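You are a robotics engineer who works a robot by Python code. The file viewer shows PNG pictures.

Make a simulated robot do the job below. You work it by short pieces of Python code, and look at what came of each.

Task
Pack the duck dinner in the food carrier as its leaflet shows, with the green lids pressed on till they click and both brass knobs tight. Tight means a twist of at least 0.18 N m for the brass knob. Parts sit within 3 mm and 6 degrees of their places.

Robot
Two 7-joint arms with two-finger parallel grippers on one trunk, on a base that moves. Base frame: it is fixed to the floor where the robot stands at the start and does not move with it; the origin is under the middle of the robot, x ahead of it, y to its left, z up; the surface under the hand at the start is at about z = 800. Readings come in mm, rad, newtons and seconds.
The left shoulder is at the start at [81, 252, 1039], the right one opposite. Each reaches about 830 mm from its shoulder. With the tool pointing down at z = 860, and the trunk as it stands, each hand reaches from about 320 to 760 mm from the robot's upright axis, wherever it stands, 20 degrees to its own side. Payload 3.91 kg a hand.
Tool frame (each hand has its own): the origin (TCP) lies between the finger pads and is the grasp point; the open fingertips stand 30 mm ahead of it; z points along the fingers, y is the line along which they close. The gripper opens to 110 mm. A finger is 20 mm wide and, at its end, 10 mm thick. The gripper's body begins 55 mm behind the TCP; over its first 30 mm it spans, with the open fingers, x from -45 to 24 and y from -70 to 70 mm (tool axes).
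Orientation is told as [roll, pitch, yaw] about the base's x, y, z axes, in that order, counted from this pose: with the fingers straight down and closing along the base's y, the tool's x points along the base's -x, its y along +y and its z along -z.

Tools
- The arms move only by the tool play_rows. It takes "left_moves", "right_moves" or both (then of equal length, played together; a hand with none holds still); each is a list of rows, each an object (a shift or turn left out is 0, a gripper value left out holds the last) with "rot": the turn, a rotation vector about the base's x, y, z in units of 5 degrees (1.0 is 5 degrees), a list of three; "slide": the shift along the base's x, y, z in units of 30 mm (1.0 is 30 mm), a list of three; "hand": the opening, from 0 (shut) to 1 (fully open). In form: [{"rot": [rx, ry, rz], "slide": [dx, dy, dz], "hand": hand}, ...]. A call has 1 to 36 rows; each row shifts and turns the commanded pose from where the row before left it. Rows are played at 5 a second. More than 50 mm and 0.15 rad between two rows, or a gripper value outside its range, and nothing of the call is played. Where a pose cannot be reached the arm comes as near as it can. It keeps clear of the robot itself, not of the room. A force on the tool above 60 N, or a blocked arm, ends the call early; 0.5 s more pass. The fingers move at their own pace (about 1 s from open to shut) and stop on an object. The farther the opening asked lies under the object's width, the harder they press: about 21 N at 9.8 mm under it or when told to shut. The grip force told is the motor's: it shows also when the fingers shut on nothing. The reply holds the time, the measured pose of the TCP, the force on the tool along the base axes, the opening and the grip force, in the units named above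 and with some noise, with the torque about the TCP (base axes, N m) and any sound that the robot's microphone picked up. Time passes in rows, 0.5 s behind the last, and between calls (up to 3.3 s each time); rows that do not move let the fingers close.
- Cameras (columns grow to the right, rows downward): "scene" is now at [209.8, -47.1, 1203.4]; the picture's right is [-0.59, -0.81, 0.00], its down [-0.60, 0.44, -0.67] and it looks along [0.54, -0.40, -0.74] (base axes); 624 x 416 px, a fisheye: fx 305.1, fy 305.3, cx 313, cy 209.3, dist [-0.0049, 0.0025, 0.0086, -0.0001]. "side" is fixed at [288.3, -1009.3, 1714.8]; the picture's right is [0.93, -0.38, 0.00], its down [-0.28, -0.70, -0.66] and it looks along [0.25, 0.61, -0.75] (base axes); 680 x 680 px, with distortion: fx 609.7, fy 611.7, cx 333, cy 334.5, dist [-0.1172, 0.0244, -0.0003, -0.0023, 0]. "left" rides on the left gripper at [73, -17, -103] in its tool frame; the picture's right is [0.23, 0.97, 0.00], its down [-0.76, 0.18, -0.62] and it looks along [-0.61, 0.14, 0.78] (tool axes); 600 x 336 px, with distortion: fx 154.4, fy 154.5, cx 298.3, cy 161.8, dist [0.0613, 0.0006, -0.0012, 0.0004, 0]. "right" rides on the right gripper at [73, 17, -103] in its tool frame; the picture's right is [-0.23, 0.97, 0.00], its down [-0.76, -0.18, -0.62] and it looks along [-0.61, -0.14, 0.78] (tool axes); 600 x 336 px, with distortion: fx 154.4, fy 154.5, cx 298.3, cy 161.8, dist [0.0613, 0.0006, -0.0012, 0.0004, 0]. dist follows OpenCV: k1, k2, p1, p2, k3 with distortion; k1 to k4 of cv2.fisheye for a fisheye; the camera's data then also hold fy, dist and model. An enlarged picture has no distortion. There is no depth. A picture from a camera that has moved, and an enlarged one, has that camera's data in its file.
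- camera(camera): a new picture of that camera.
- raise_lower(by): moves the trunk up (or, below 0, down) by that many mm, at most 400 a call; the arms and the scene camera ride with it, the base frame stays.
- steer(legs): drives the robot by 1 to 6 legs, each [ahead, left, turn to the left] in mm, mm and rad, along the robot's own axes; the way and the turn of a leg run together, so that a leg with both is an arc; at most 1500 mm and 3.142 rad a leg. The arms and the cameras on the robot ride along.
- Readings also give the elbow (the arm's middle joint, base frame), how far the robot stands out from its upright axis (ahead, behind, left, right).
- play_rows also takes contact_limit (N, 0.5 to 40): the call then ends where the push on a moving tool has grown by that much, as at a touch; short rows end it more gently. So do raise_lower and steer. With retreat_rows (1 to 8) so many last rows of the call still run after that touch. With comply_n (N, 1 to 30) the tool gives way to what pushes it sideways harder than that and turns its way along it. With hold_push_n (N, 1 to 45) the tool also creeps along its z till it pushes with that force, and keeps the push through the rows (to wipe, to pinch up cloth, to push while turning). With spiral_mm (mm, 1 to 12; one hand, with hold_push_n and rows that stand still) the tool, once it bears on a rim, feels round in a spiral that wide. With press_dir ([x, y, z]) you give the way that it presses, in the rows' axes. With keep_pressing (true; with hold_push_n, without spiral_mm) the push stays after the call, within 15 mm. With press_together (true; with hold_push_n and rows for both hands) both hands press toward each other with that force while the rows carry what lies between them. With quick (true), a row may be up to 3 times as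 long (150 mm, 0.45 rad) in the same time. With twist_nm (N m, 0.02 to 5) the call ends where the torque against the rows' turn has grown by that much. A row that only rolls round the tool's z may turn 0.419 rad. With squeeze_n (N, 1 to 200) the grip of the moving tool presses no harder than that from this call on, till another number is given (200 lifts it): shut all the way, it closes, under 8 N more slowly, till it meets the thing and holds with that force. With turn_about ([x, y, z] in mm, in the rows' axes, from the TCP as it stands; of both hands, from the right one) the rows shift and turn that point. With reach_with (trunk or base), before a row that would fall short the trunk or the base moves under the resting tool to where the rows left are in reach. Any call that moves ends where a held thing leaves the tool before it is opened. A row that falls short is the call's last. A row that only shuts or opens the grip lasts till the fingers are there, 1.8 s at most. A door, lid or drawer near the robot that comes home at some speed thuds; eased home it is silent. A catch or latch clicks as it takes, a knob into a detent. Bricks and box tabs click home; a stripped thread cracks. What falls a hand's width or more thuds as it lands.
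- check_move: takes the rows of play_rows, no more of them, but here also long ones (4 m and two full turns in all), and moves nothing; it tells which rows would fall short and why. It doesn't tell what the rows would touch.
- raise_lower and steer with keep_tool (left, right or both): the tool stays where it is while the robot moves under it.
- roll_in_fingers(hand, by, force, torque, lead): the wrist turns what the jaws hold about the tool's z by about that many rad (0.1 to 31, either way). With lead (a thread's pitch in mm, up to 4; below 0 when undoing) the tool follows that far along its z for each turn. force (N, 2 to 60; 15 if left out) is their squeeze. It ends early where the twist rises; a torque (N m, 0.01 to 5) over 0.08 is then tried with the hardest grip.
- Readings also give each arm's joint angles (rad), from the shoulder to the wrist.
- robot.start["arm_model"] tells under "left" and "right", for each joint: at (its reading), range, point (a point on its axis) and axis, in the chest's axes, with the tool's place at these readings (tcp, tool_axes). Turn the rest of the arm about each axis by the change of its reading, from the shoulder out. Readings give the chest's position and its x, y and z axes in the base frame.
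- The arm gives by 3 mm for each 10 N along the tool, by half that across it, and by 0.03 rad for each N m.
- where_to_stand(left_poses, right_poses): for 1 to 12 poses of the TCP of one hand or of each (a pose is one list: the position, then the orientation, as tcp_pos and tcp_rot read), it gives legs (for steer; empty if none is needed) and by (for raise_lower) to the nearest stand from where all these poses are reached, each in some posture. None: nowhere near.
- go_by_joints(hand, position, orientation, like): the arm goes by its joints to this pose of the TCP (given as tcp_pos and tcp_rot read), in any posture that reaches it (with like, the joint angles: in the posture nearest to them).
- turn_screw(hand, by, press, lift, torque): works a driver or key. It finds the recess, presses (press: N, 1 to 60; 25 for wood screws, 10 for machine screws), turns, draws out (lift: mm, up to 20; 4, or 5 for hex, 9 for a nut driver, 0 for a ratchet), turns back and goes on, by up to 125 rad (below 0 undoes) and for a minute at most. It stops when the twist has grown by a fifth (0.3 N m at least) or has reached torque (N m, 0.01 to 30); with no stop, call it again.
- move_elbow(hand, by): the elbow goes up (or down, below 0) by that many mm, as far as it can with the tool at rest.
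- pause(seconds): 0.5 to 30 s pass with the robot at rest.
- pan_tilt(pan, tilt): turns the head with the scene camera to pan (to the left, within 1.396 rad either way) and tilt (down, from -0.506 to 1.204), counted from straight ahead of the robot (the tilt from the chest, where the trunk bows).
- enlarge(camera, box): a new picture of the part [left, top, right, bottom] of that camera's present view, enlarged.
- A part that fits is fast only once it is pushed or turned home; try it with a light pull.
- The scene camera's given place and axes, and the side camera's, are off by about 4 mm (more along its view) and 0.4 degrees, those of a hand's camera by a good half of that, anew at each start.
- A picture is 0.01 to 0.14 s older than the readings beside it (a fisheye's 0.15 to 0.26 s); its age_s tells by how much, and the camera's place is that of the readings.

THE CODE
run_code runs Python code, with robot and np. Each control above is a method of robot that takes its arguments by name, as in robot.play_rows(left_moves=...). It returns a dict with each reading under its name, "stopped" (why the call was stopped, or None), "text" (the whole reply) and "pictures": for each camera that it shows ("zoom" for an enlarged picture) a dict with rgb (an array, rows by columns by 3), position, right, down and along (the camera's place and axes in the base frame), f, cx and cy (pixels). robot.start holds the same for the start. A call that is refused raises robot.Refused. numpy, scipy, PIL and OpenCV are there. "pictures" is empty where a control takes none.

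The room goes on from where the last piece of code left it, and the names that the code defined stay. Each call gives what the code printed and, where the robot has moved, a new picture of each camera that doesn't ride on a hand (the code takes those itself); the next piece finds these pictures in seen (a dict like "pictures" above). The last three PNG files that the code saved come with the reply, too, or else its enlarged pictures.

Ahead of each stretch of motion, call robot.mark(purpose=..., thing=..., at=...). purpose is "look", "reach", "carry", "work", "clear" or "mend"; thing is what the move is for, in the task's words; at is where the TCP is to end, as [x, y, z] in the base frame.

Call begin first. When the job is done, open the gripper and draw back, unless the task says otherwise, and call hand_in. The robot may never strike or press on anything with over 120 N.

Request:
begin()

```text
The code runs in /workdir/runs/start0.
time_s: 0.0
left_tcp_pos: [489.0, -7.4, 1077.2]
left_tcp_rot: [0.0, 0.001, 0.002]
left_contact_force: [0.1, 0.1, -0.1]
left_moment: [-0.02, -0.03, -0.02]
left_width: 109.9
left_grip_force: 0.2
left_joint angles: [2.405, 0.094, -1.189, 1.365, 1.749, -2.011, 1.36]
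left_elbow: [401.4, 256.0, 1131.9]
right_tcp_pos: [349.9, -470.2, 1105.1]
right_tcp_rot: [-0.002, -0.001, -0.001]
right_contact_force: [0.2, 0.6, 0.1]
right_moment: [-0.03, 0.0, 0.02]
right_width: 110.0
right_grip_force: 0.1
right_joint angles: [0.827, 1.977, 0.25, 1.864, 2.126, -1.897, 0.389]
right_elbow: [77.5, -553.5, 1177.9]
trunk travel left (down, up): [-300.0, 214.0]
robot x, y, heading: [0.9, -2.8, 0.003]
stands out: [534.0, 316.0, 328.0, 630.0]
chest position: [64.4, 0.5, 1049.4]
chest axes: [[0.8328, 0.0, -0.5536], [0.0, 1.0, 0.0], [0.5536, 0.0, 0.8328]]
head pan, tilt: [-0.63, 0.831]
at 0 s; pictures: scene, side
```

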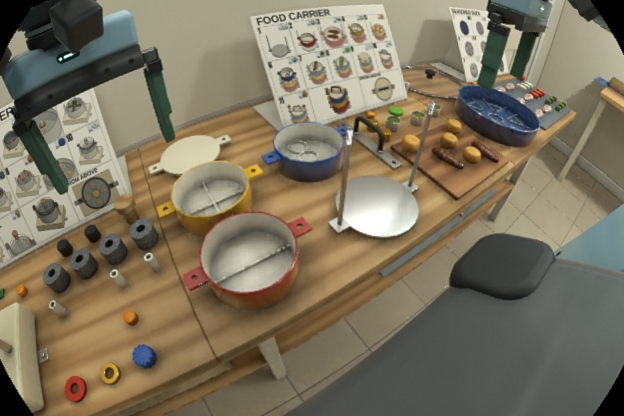

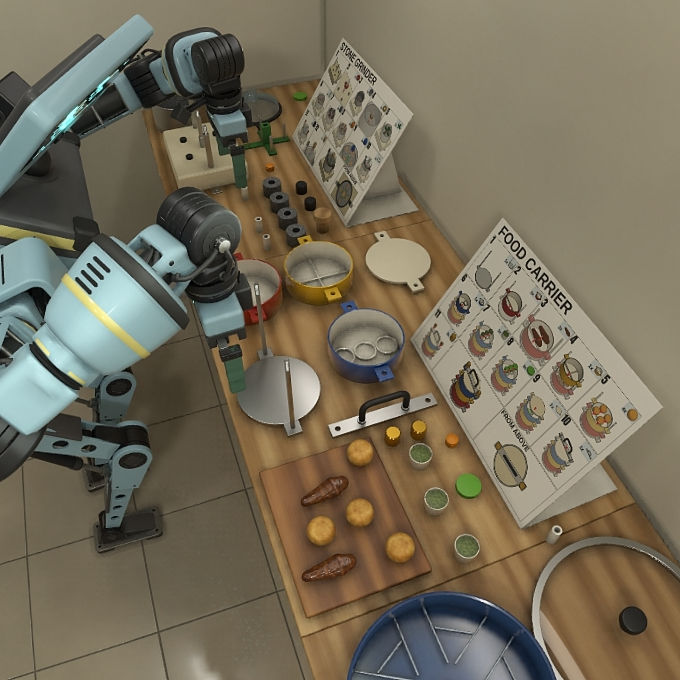

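```python
print(robot.start.keys())
print(robot.start['arm_model'])
r=robot.enlarge(camera='scene',box=[245,0,415,135])
r2=robot.enlarge(camera='side',box=[405,210,670,535])
print(r['text']); print(r2['text'])
print({k:(v if k!='rgb' else v.shape) for k,v in r['pictures']['zoom'].items()})
```

```text
dict_keys(['stopped', 'text', 'time_s', 'left_tcp_pos', 'left_tcp_rot', 'left_contact_force', 'left_moment', 'left_width', 'left_grip_force', 'left_joint angles', 'left_elbow', 'right_tcp_pos', 'right_tcp_rot', 'right_contact_force', 'right_moment', 'right_width', 'right_grip_force', 'right_joint angles', 'right_elbow', 'trunk travel left (down, up)', 'robot x, y, heading', 'stands out', 'chest position', 'chest axes', 'head pan, tilt', 'pictures', 'arm_model'])
{'left': {'at': [2.40559, 0.09477, -1.18822, 1.36415, 1.74934, -2.0101, 1.35926], 'range': [[-1.15192, 2.96706], [-0.40143, 2.56563], [-2.56563, 2.56563], [0.03491, 2.51327], [-2.86234, 2.86234], [-2.00713, 2.00713], [-3.00197, 3.00197]], 'point': [[20.0, 182.0, 0.0], [20.0, 252.0, 0.0], [86.7, 261.4, 73.7], [235.9, 255.8, 255.0], [249.4, 177.3, 320.0], [233.5, -7.5, 416.1], [264.0, -7.5, 370.3]], 'axis': [[0.0, -1.0, 0.0], [-0.7411, 0.0, 0.6714], [-0.6684, -0.0945, -0.7378], [0.7112, -0.3716, -0.5967], [0.0759, 0.8845, -0.4603], [-0.814, -0.2116, -0.5409], [-0.5535, 0.0001, 0.8329]], 'slides': [False, False, False, False, False, False, False], 'tcp': [338.7, -7.5, 257.9], 'tool_axes': [[-0.8329, -0.0016, -0.5535], [-0.0013, 1.0, -0.001], [0.5535, -0.0001, -0.8329]]}, 'right': {'at': [0.82798, 1.97816, 0.24976, 1.86436, 2.12546, -1.89752, 0.38903], 'range': [[-1.15192, 2.96706], [-0.40143, 2.56563], [-2.56563, 2.56563], [0.03491, 2.51327], [-2.86234, 2.86234], [-2.00713, 2.00713], [-3.00197, 3.00197]], 'point': [[20.0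, -182.0, 0.0], [20.0, -252.0, 0.0], [-9.1, -343.7, 26.8], [-62.5, -554.6, 115.2], [-12.4, -544.8, 204.4], [102.9, -469.7, 361.6], [133.4, -469.7, 315.8]], 'axis': [[0.0, -1.0, 0.0], [-0.6764, 0.0, -0.7365], [-0.2918, -0.9182, 0.268], [-0.8225, 0.3839, 0.4197], [0.5518, 0.3595, 0.7525], [0.3158, -0.9252, 0.2104], [0.554, -0.0002, -0.8325]], 'slides': [False, False, False, False, False, False, False], 'tcp': [208.2, -469.8, 203.4], 'tool_axes': [[-0.8325, -0.0003, -0.554], [-0.0001, 1.0, -0.0004], [0.554, -0.0002, -0.8325]]}}
2.96 times; it has an f, cx and cy of its own
2.00 times; it has an f, cx and cy of its own
{'position': array([ 209.8,  -47.1, 1203.4]), 'right': array([-0.5894, -0.8078,  0.    ]), 'down': array([-0.5964,  0.4351, -0.6745]), 'along': array([ 0.5449, -0.3976, -0.7383]), 'f': 902.9, 'cx': 245.5, 'cy': 811.8, 'age_s': 0.169, 'rgb': (624, 624, 3)}
at 0 s; pictures: 002_zoom.png, 003_zoom.png
```

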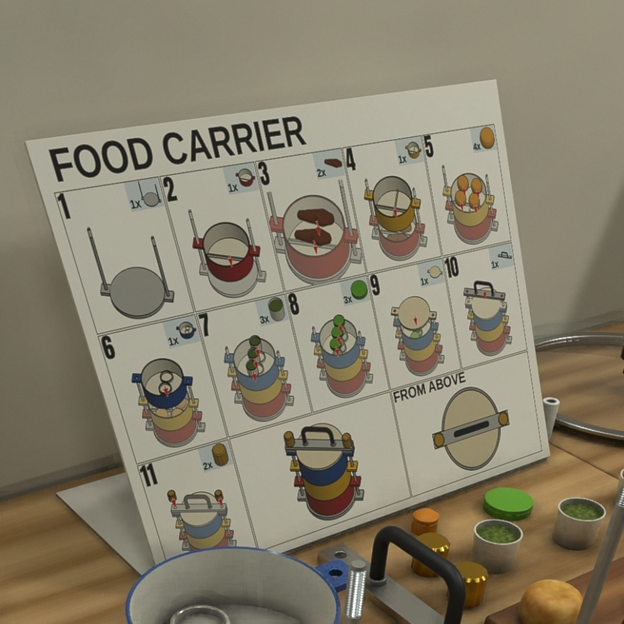

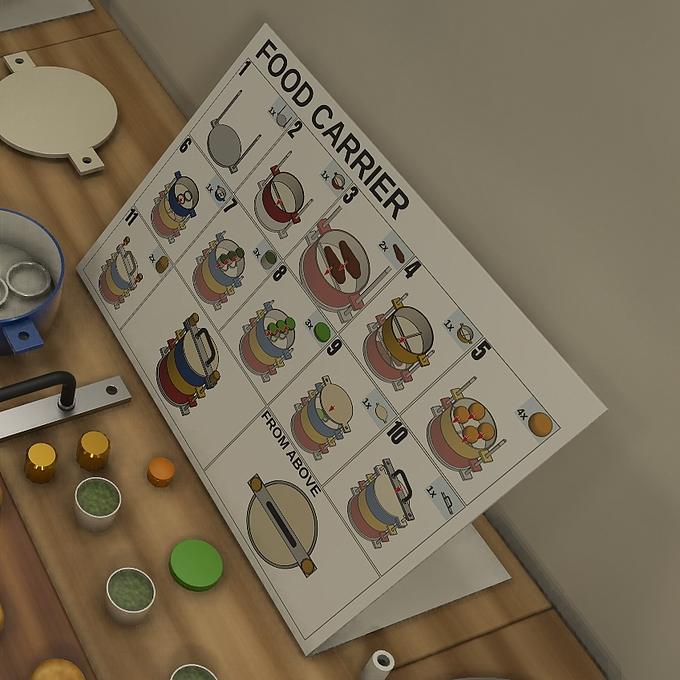

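```python
r=robot.enlarge(camera='scene',box=[255,15,335,95])
r=robot.enlarge(camera='scene',box=[320,5,400,85])
r=robot.enlarge(camera='scene',box=[265,50,345,130])
```

```text
at 0 s; pictures: 004_zoom.png, 005_zoom.png, 006_zoom.png
```

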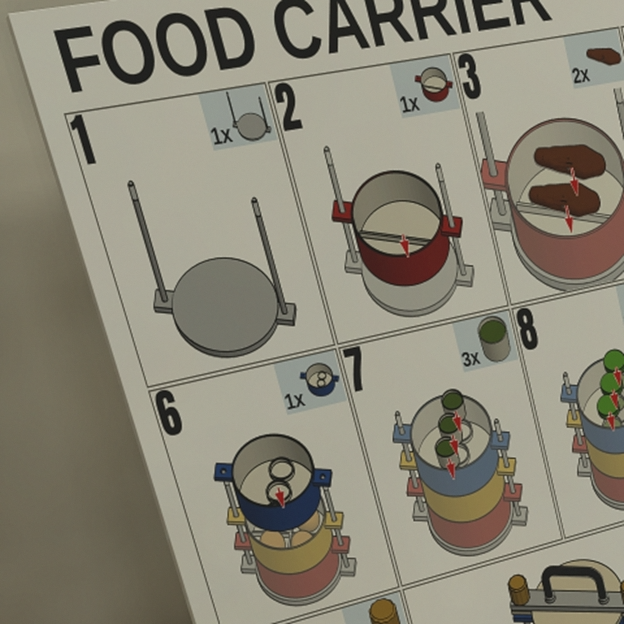

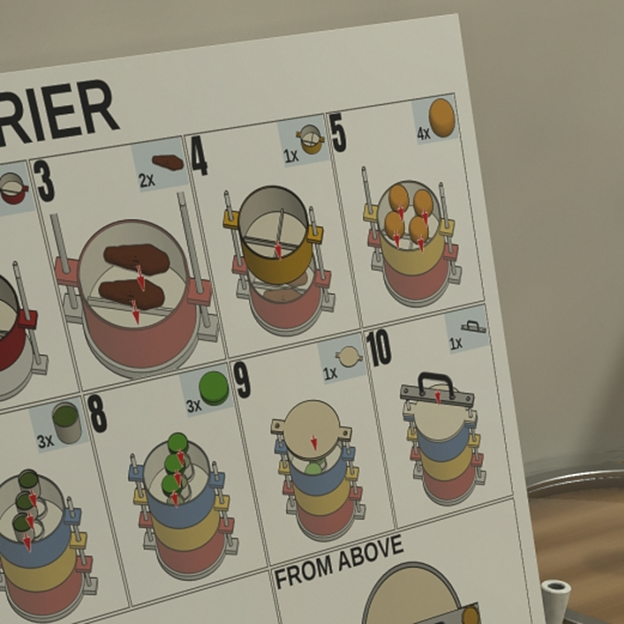

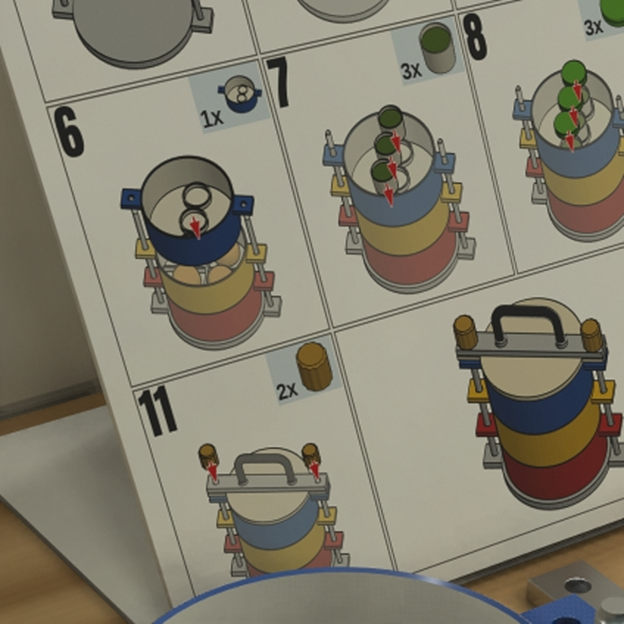

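```python
r=robot.enlarge(camera='side',box=[490,270,605,385])
r=robot.enlarge(camera='side',box=[535,335,650,450])
r=robot.enlarge(camera='side',box=[440,305,555,420])
```

```text
at 0 s; pictures: 007_zoom.png, 008_zoom.png, 009_zoom.png
```

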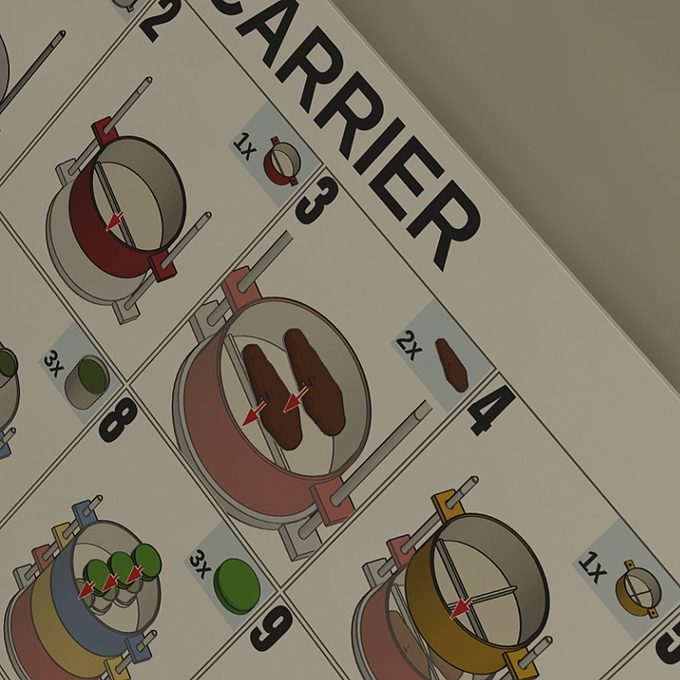

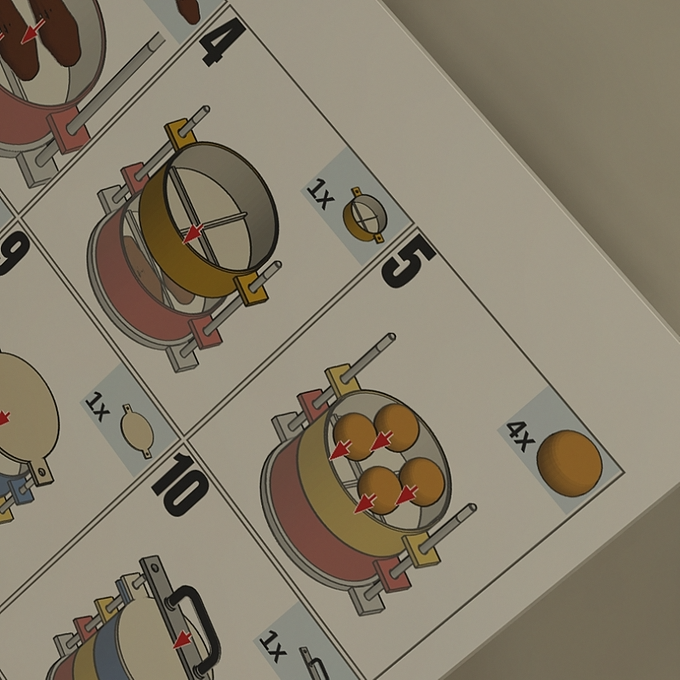

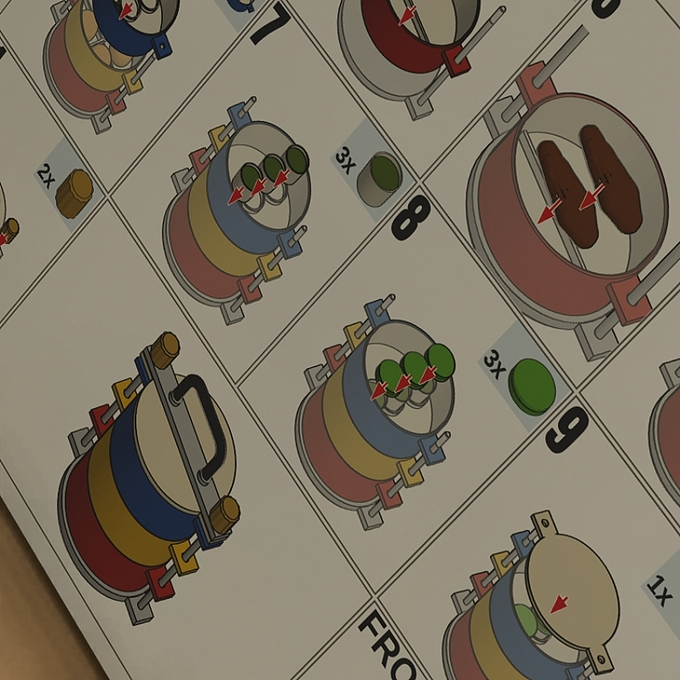

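```python
r=robot.enlarge(camera='side',box=[215,215,445,445])
r=robot.enlarge(camera='side',box=[255,390,505,640])
r=robot.enlarge(camera='scene',box=[150,100,450,330])
```

```text
at 0 s; pictures: 010_zoom.png, 011_zoom.png, 012_zoom.png
```

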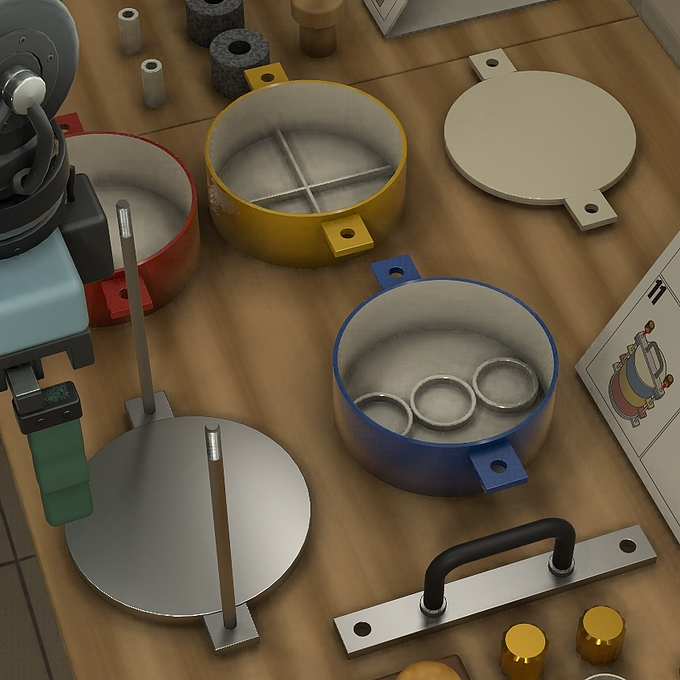

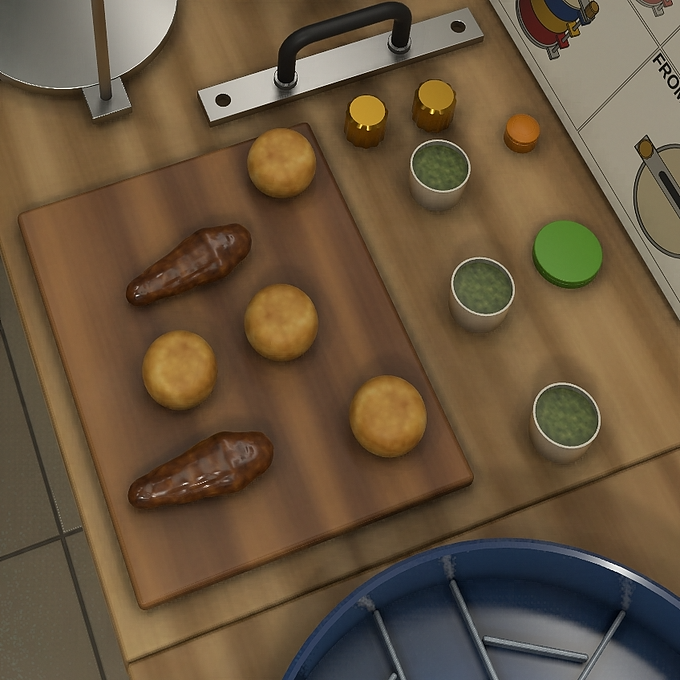

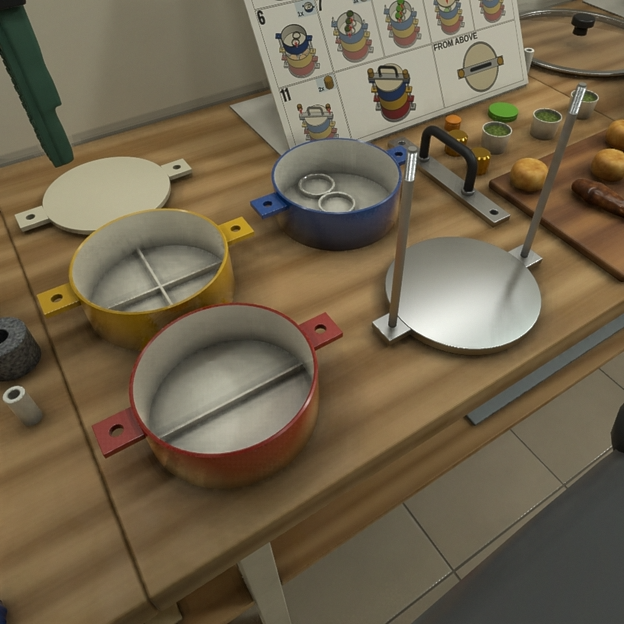

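```python
r=robot.enlarge(camera='side',box=[140,60,360,280])
r=robot.enlarge(camera='scene',box=[400,0,600,170])
r=robot.enlarge(camera='scene',box=[0,200,200,416])
```

```text
at 0 s; pictures: 013_zoom.png, 014_zoom.png, 015_zoom.png
```

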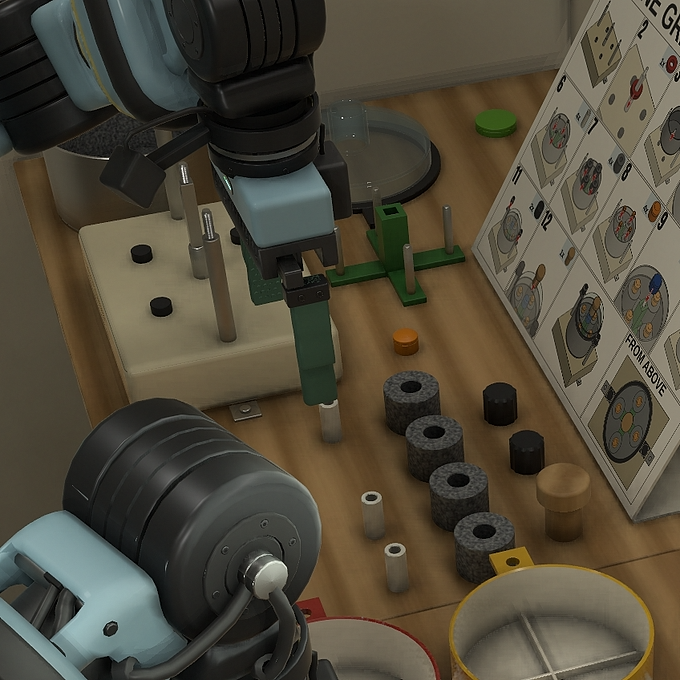

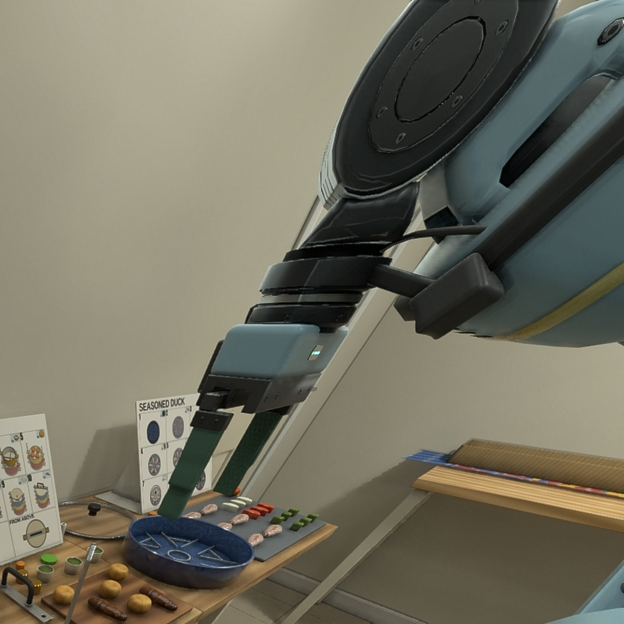

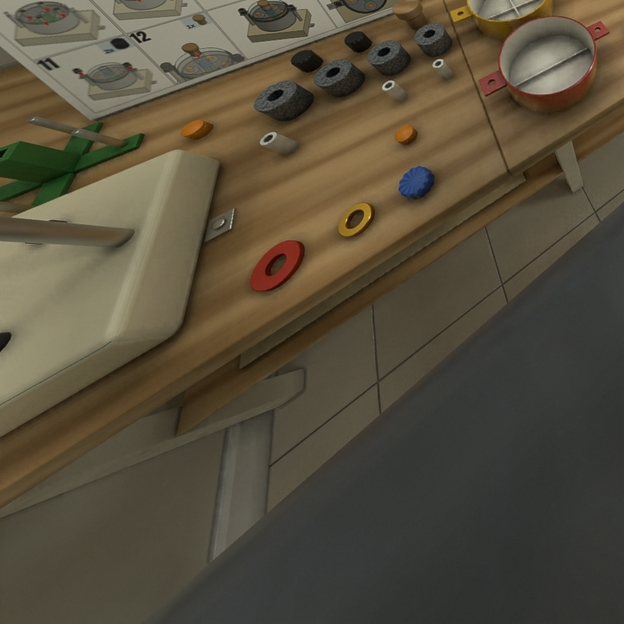

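```python
from PIL import Image
import cv2
def save(p,name,scale=1):
    im=Image.fromarray(p['rgb'] if isinstance(p,dict) else p)
    if scale!=1: im=im.resize((int(im.width*scale),int(im.height*scale)),Image.LANCZOS)
    im.save(name)
L=robot.camera(camera='left'); R=robot.camera(camera='right')
print({k:(v if k!='rgb' else v.shape) for k,v in L['pictures']['left'].items()})
print({k:(v if k!='rgb' else v.shape) for k,v in robot.start['pictures']['scene'].items()})
print({k:(v if k!='rgb' else v.shape) for k,v in robot.start['pictures']['side'].items()})
save(L['pictures']['left'],'l.png',2); save(R['pictures']['right'],'r.png',2)
z=robot.enlarge(camera='scene',box=[470,40,590,150]); save(z['pictures']['zoom'],'z.png')
```

```text
{'position': array([ 416.8,  -24.6, 1179.4]), 'right': array([-0.2302,  0.9732,  0.0011]), 'down': array([0.7611, 0.1793, 0.6234]), 'along': array([ 0.6065,  0.1443, -0.7819]), 'f': 154.4, 'cx': 298.3, 'cy': 161.8, 'fy': 154.5, 'dist': array([ 0.0613,  0.0006, -0.0012,  0.0004,  0.    ]), 'model': 'radial', 'age_s': 0.046, 'rgb': (336, 600, 3)}
{'position': array([ 209.8,  -47.1, 1203.4]), 'right': array([-0.5894, -0.8078,  0.    ]), 'down': array([-0.5964,  0.4351, -0.6745]), 'along': array([ 0.5449, -0.3976, -0.7383]), 'f': 305.1, 'cx': 313.0, 'cy': 209.3, 'fy': 305.3, 'dist': array([-0.0049,  0.0025,  0.0086, -0.0001]), 'model': 'fisheye', 'age_s': 0.169, 'rgb': (416, 624, 3)}
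{'position': array([  288.3, -1009.3,  1714.8]), 'right': array([ 0.9261, -0.3773,  0.    ]), 'down': array([-0.2848, -0.699 , -0.656 ]), 'along': array([ 0.2475,  0.6075, -0.7548]), 'f': 609.7, 'cx': 333.0, 'cy': 334.5, 'fy': 611.7, 'dist': array([-0.1172,  0.0244, -0.0003, -0.0023,  0.    ]), 'model': 'radial', 'age_s': 0.098, 'rgb': (680, 680, 3)}
at 0 s; pictures: l.png, r.png, z.png
```

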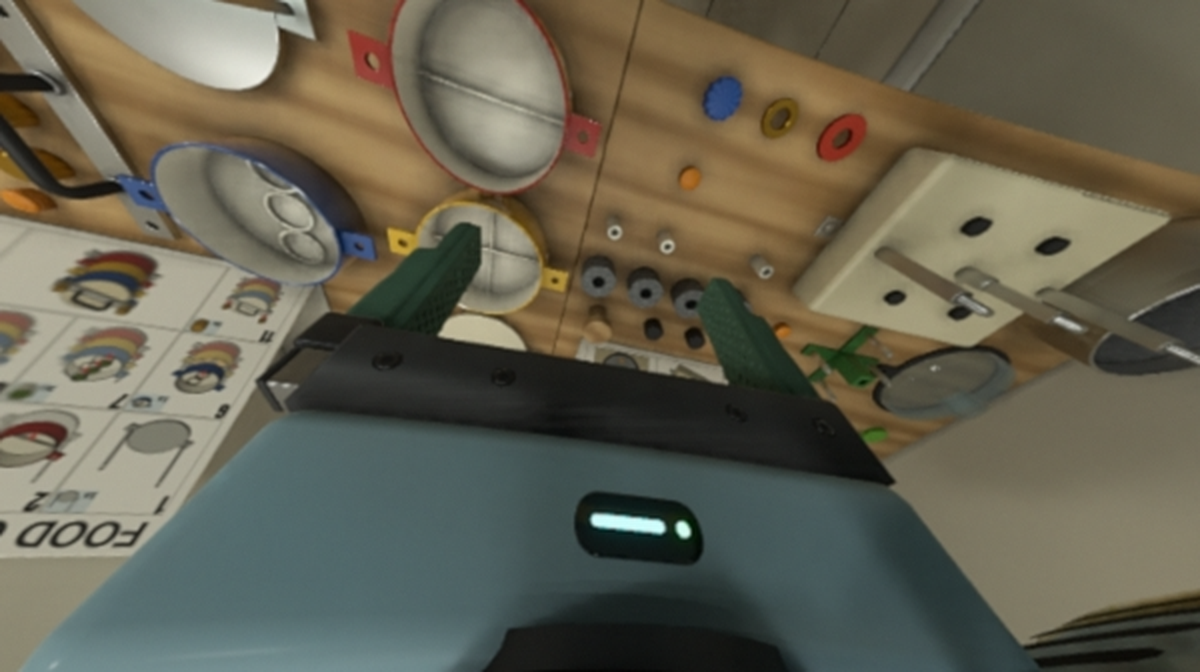

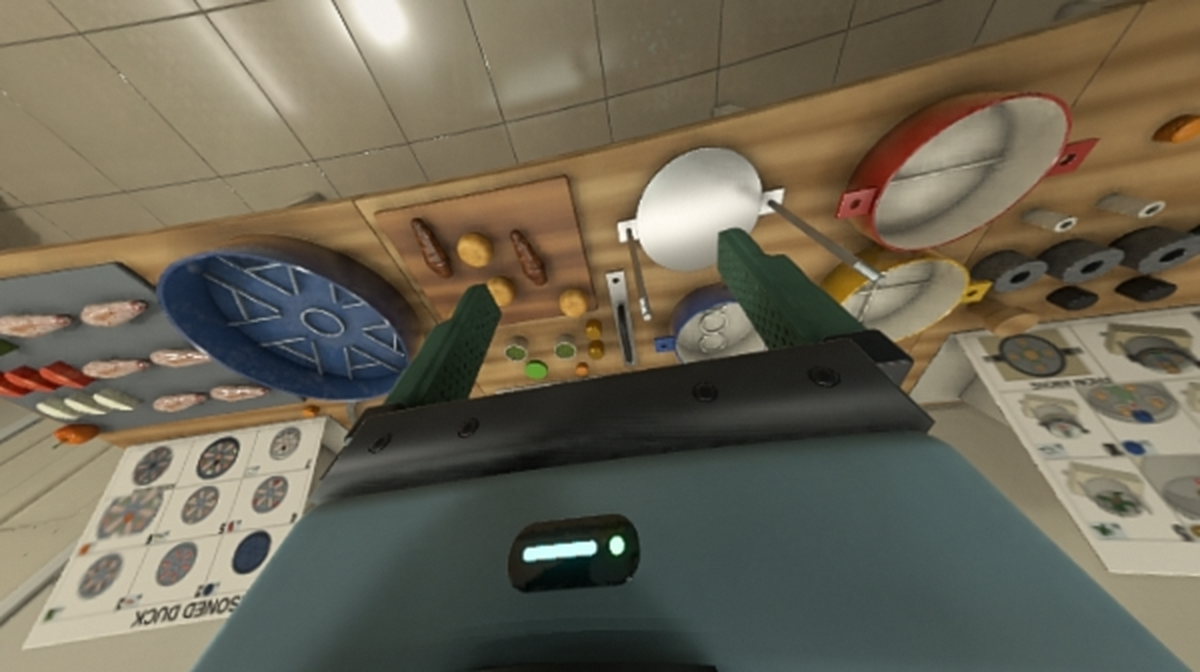

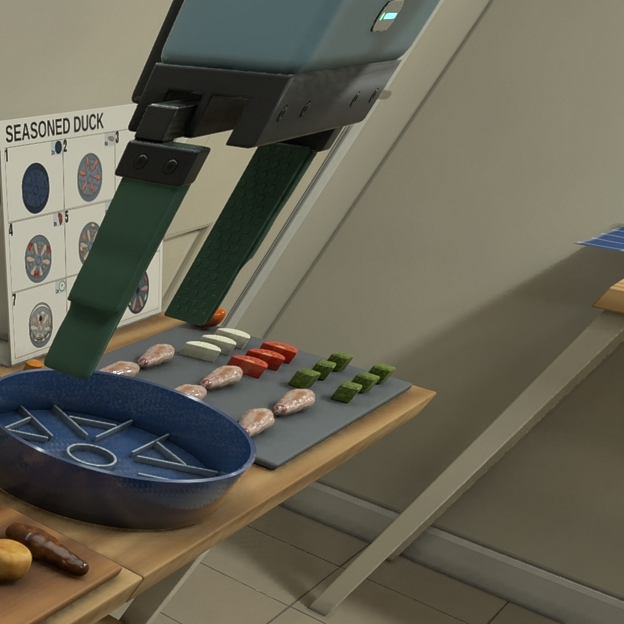

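```python
from scipy.spatial.transform import Rotation as Rot
from scipy.optimize import least_squares
def camR(p):
    M=np.array([p['right'],p['down'],p['along']],float)
    u,s,vt=np.linalg.svd(M); return u@vt
def Kof(p): return np.array([[p['f'],0,p['cx']],[0,p.get('fy',p['f']),p['cy']],[0,0,1.]])
def proj(p,X):
    X=np.atleast_2d(np.array(X,float)); c=(X-np.array(p['position']))@camR(p).T
    m=p.get('model'); fy=p.get('fy',p['f'])
    if m=='fisheye':
        r=np.hypot(c[:,0],c[:,1]); th=np.arctan2(r,c[:,2]); k=p['dist']
        td=th*(1+k[0]*th**2+k[1]*th**4+k[2]*th**6+k[3]*th**8); s=td/np.maximum(r,1e-9)
        x=c[:,0]*s;y=c[:,1]*s
    else:
        x=c[:,0]/c[:,2];y=c[:,1]/c[:,2]
        if m=='radial':
            k1,k2,p1,p2,k3=p['dist']; r2=x*x+y*y; g=1+k1*r2+k2*r2**2+k3*r2**3
            x,y=x*g+2*p1*x*y+p2*(r2+2*x*x), y*g+p1*(r2+2*y*y)+2*p2*x*y
    return np.c_[p['f']*x+p['cx'],fy*y+p['cy']]
def rays(p,uv):
    uv=np.atleast_2d(np.array(uv,float)); fy=p.get('fy',p['f'])
    xd=(uv[:,0]-p['cx'])/p['f']; yd=(uv[:,1]-p['cy'])/fy; m=p.get('model')
    if m=='fisheye':
        td=np.hypot(xd,yd); th=td.copy(); k=p['dist']
        for i in range(30): th=td/(1+k[0]*th**2+k[1]*th**4+k[2]*th**6+k[3]*th**8)
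        s=np.sin(th)/np.maximum(td,1e-9); d=np.c_[xd*s,yd*s,np.cos(th)]
    else:
        x,y=xd.copy(),yd.copy()
        if m=='radial':
            k1,k2,p1,p2,k3=p['dist']
            for i in range(100):
                r2=x*x+y*y; g=1+k1*r2+k2*r2**2+k3*r2**3
                x,y=(xd-2*p1*x*y-p2*(r2+2*x*x))/g,(yd-p1*(r2+2*y*y)-2*p2*x*y)/g
        d=np.c_[x,y,np.ones_like(x)]
    d=d@camR(p); return d/np.linalg.norm(d,axis=1)[:,None]
def onz(p,uv,z):
    d=rays(p,uv); o=np.array(p['position'],float); t=(z-o[2])/d[:,2]; return (o+d*t[:,None]).squeeze()
def tri(*obs):
    A=np.zeros((3,3));b=np.zeros(3);Ls=[]
    for p,uv in obs:
        d=rays(p,uv)[0];o=np.array(p['position'],float);P=np.eye(3)-np.outer(d,d);A+=P;b+=P@o;Ls.append((P,o))
    X=np.linalg.solve(A,b); return X,[round(float(np.linalg.norm(P@(X-o))),2) for P,o in Ls]
def zoom(cam,box):
    return robot.enlarge(camera=cam,box=[int(b) for b in box])['pictures']['zoom']
def cam(c): return robot.camera(camera=c)['pictures'][c]
np.set_printoptions(precision=2,suppress=True,linewidth=150)
S0=robot.start['pictures']['scene']; D0=robot.start['pictures']['side']; L0=L['pictures']['left']; R0=R['pictures']['right']
print(onz(D0,[299,95],808), onz(D0,[468,486],808), onz(L0,[437,217],808))
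a=zoom('left',[380,60,600,260]); b=zoom('right',[0,100,220,260]); c=zoom('side',[480,480,680,680])
```

```text
[855.91 658.67 808.  ] [ 667.14 -667.12  808.  ] [853.87 652.03 808.  ]
at 0 s; pictures: 019_zoom.png, 020_zoom.png, 021_zoom.png
```

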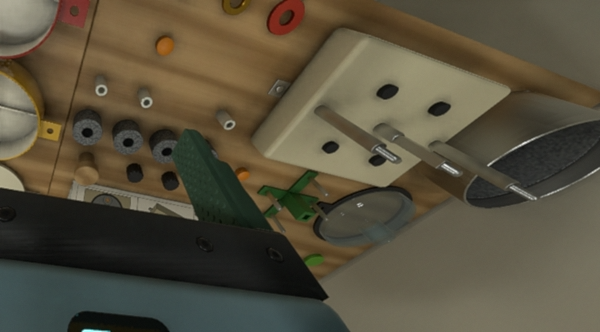

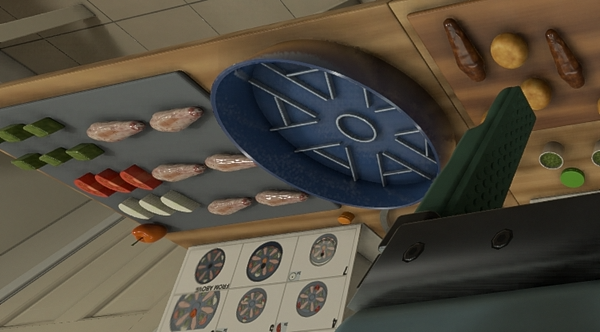

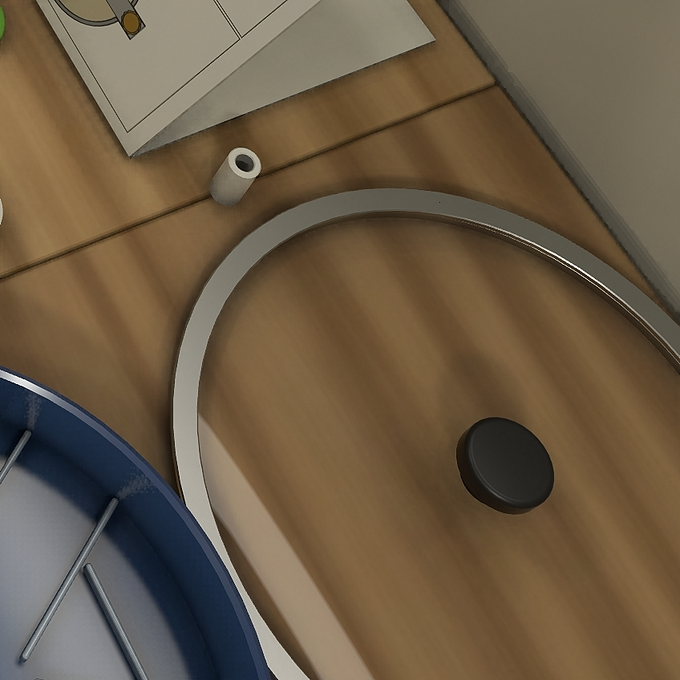

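```python
robot.mark(purpose='look',thing='green lids',at=[489,-7,1077])
r=robot.pan_tilt(pan=0.85,tilt=0.35)
print(r['text'])
```

```text
time_s: 2.0
left_tcp_pos: [488.9, -7.4, 1077.2]
left_tcp_rot: [0.0, 0.001, 0.002]
left_contact_force: [0.3, 0.4, 0.0]
left_moment: [0.01, 0.0, -0.01]
left_width: 109.9
left_grip_force: 0.0
left_joint angles: [2.405, 0.094, -1.189, 1.365, 1.749, -2.011, 1.36]
left_elbow: [401.4, 256.0, 1131.9]
right_tcp_pos: [349.9, -470.2, 1105.1]
right_tcp_rot: [-0.002, -0.001, -0.001]
right_contact_force: [-0.3, 1.0, -0.5]
right_moment: [0.01, 0.01, 0.0]
right_width: 110.0
right_grip_force: 0.2
right_joint angles: [0.827, 1.977, 0.25, 1.864, 2.126, -1.897, 0.389]
right_elbow: [77.5, -553.5, 1177.9]
trunk travel left (down, up): [-300.0, 214.0]
robot x, y, heading: [0.9, -2.8, 0.003]
stands out: [534.0, 316.0, 328.0, 630.0]
chest position: [64.4, 0.5, 1049.4]
chest axes: [[0.8328, 0.0, -0.5536], [0.0, 1.0, 0.0], [0.5536, 0.0, 0.8328]]
head pan, tilt: [0.848, 0.351]
at 2 s; pictures: scene, side
```

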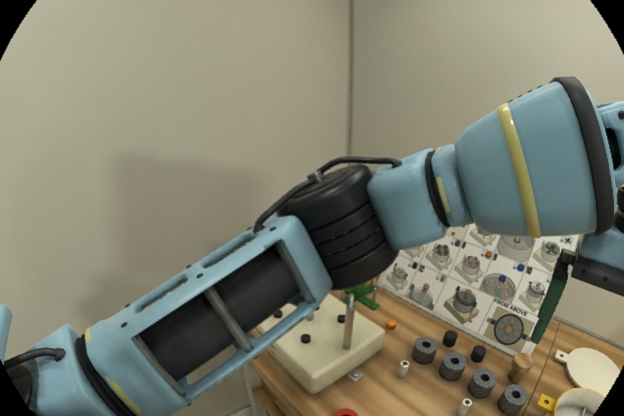

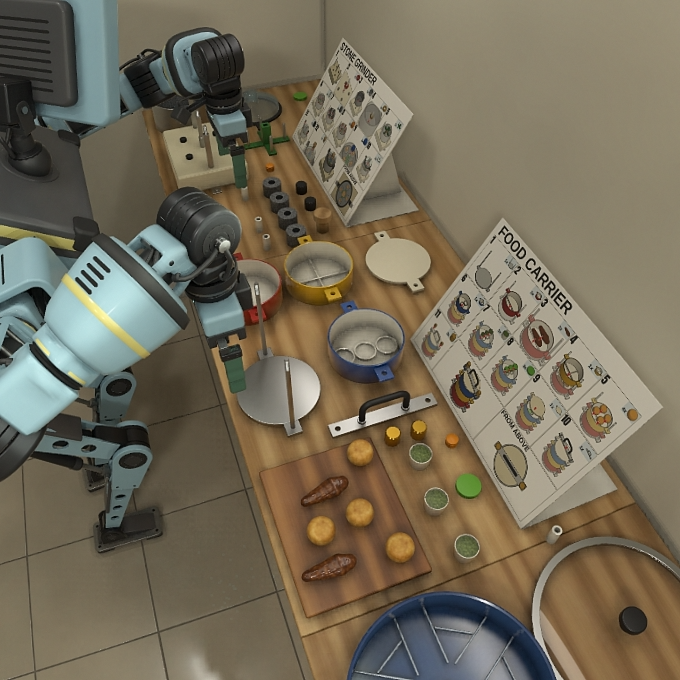

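```python
S1=seen['scene']
print({k:(v if k!='rgb' else v.shape) for k,v in S1.items()})
import os,json
print(sorted(os.listdir('.')))
im=Image.open('012_zoom.png'); print(im.info)
```

```text
{'position': array([ 207.5,   70.8, 1246. ]), 'right': array([ 0.75, -0.66,  0.  ]), 'down': array([-0.23, -0.26, -0.94]), 'along': array([ 0.62,  0.7 , -0.34]), 'f': 305.1, 'cx': 313.0, 'cy': 209.3, 'fy': 305.3, 'dist': array([-0.  ,  0.  ,  0.01, -0.  ]), 'model': 'fisheye', 'age_s': 0.155, 'rgb': (416, 624, 3)}
['.link', '.mark', '.new', '.shown', 'l.png', 'now.json', 'pics', 'printed.txt', 'r.png', 'z.png']
Traceback (most recent call last):
  File "code9", line 5, in <module>
    im=Image.open('012_zoom.png'); print(im.info)
FileNotFoundError: [Errno 2] No such file or directory: '012_zoom.png'
at 2 s; pictures: none, as the robot has not moved
```

```python
print(sorted(os.listdir('pics')))
im=Image.open('pics/012_zoom.png'); print(im.info)
```

```text
['000_left.json', '000_left.png', '000_right.json', '000_right.png', '000_scene.json', '000_scene.png', '000_side.json', '000_side.png', '001_scene.json', '001_scene.png', '001_side.json', '001_side.png', '002_zoom.json', '002_zoom.png', '003_zoom.json', '003_zoom.png', '004_zoom.json', '004_zoom.png', '005_zoom.json', '005_zoom.png', '006_zoom.json', '006_zoom.png', '007_zoom.json', '007_zoom.png', '008_zoom.json', '008_zoom.png', '009_zoom.json', '009_zoom.png', '010_zoom.json', '010_zoom.png', '011_zoom.json', '011_zoom.png', '012_zoom.json', '012_zoom.png', '013_zoom.json', '013_zoom.png', '014_zoom.json', '014_zoom.png', '015_zoom.json', '015_zoom.png', '016_left.json', '016_left.png', '017_right.json', '017_right.png', '018_zoom.json', '018_zoom.png', '019_zoom.json', '019_zoom.png', '020_zoom.json', '020_zoom.png', '021_zoom.json',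 '021_zoom.png', '023_scene.json', '023_scene.png', '023_side.json', '023_side.png']
{}
at 2 s; pictures: none, as the robot has not moved
```

```python
print(open('pics/012_zoom.json').read())
def load(n):
    d=json.load(open(f'pics/{n}.json')); d={k:(np.array(v) if isinstance(v,list) else v) for k,v in d.items()}
    d['rgb']=np.array(Image.open(f'pics/{n}.png').convert('RGB')); return d
```

```text
{"position": [209.8, -47.1, 1203.4], "right": [-0.5894, -0.8078, 0.0], "down": [-0.5964, 0.4351, -0.6745], "along": [0.5449, -0.3976, -0.7383], "f": 546.2, "cx": 344.1, "cy": 298.5, "age_s": 0.169}
at 2 s; pictures: none, as the robot has not moved
```

```python
A=load('012_zoom'); B=load('010_zoom'); C=load('011_zoom')
pts={'rodL_top':((412,149),(123,204)),'rodR_top':((581,88),(212,428)),'rodL_base':((393,325),(150,411)),'rodR_base':((525,257),(229,626)),
'redR':((320,330),(125,294)),'yelL':((57,298),(267,77)),'yelR':((238,228),(347,233)),'bluL':((269,203),(396,272)),'bluR':((400,154),(498,466)),
'lidL':((32,217),(492,63)),'lidR':((178,167),(591,208)),'barN':((494,213),(362,629))}
for k,(a,b) in pts.items(): print(k,*tri((A,a),(B,b)))
print('redL',*tri((A,(116,431)),(B,(64,126))))
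```

```text
rodL_top [ 446.85 -277.47  996.73] [0.05, 0.05]
rodR_top [ 439.42 -450.01  993.23] [1.17, 1.17]
rodL_base [ 446.89 -277.04  808.39] [0.2, 0.2]
rodR_base [ 438.82 -450.63  806.38] [0.69, 0.69]
redR [ 457.07 -203.12  843.68] [0.92, 0.92]
yelL [620.67 -34.86 847.35] [1.39, 1.39]
yelR [ 613.15 -209.62  846.82] [0.11, 0.11]
bluL [ 629.91 -255.7   846.52] [0.01, 0.01]
bluR [ 622.93 -428.85  844.67] [1.1, 1.1]
lidL [801.08 -48.11 813.88] [1.03, 1.03]
lidR [ 798.02 -221.11  812.99] [0.02, 0.02]
barN [ 511.64 -481.17  804.  ] [0.89, 0.89]
redL [465.51 -29.35 845.58] [0.63, 0.63]
at 2 s; pictures: none, as the robot has not moved
```

```python
Z2=load('002_zoom'); Z3=load('003_zoom')
TL,e=tri((Z2,(26,140)),(Z3,(264,22))); print(TL,e)
TR,e=tri((Z2,(497,79)),(Z3,(607,408))); print(TR,e)
BR,e=tri((Z2,(550,457)),(Z3,(305,656))); print(BR,e)
print(np.linalg.norm(TR-TL),np.linalg.norm(TR-BR),np.dot(TR-TL,TR-BR)/np.linalg.norm(TR-TL)/np.linalg.norm(TR-BR))
ex=(TR-TL)/np.linalg.norm(TR-TL); ey=(BR-TR); ey-=ex*(ey@ex); ey/=np.linalg.norm(ey)
print(ex,ey, proj(Z3,TL+ey*np.linalg.norm(TR-BR)))
def rect(p,O,ex,ey,u0,u1,v0,v1,s):
    u,v=np.meshgrid(np.arange(u0,u1,1/s),np.arange(v0,v1,1/s))
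    X=O+u.reshape(-1,1)*ex+v.reshape(-1,1)*ey
    uv=proj(p,X).astype(np.float32)
    return cv2.remap(p['rgb'],uv[:,0].reshape(u.shape),uv[:,1].reshape(u.shape),cv2.INTER_CUBIC)
save(rect(Z3,TL,ex,ey,0,420,0,300,3),'leaf.png')
```

```text
[ 869.43 -352.29 1066.65] [1.15, 1.15]
[ 855.26 -771.   1064.28] [4.05, 4.05]
[ 707.29 -764.38  800.49] [2.32, 2.32]
418.96123099648526 302.53844645742856 0.00040791998624270656
[-0.03 -1.   -0.01] [-0.49  0.02 -0.87] [[ 74.4  270.05]]
at 2 s; pictures: leaf.png
```

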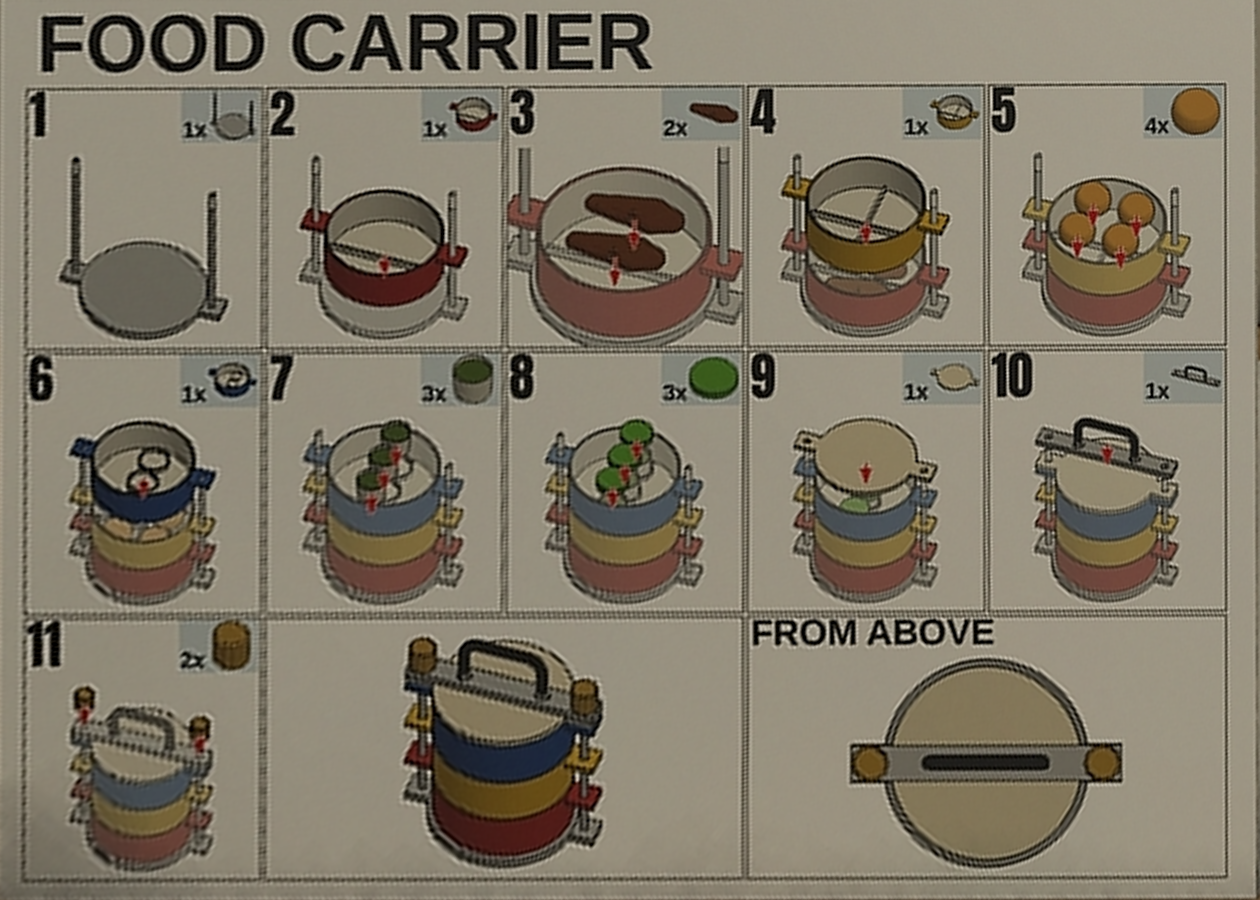

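```python
def panel(u0,u1,v0,v1,s=11,camn='side',P=None):
    P=P or D0
    cs=np.array([TL+u*ex+v*ey for u in (u0,u1) for v in (v0,v1)]); uv=proj(P,cs)
    lo=uv.min(0)-2; hi=uv.max(0)+2
    z=zoom(camn,[lo[0],lo[1],hi[0],hi[1]])
    return rect(z,TL,ex,ey,u0,u1,v0,v1,s)
P3=panel(165,252,28,118); P4=panel(246,333,28,118); P5=panel(326,413,28,118)
save(P3,'p3.png'); save(P4,'p4.png'); save(P5,'p5.png')
```

```text
at 2 s; pictures: p3.png, p4.png, p5.png
```

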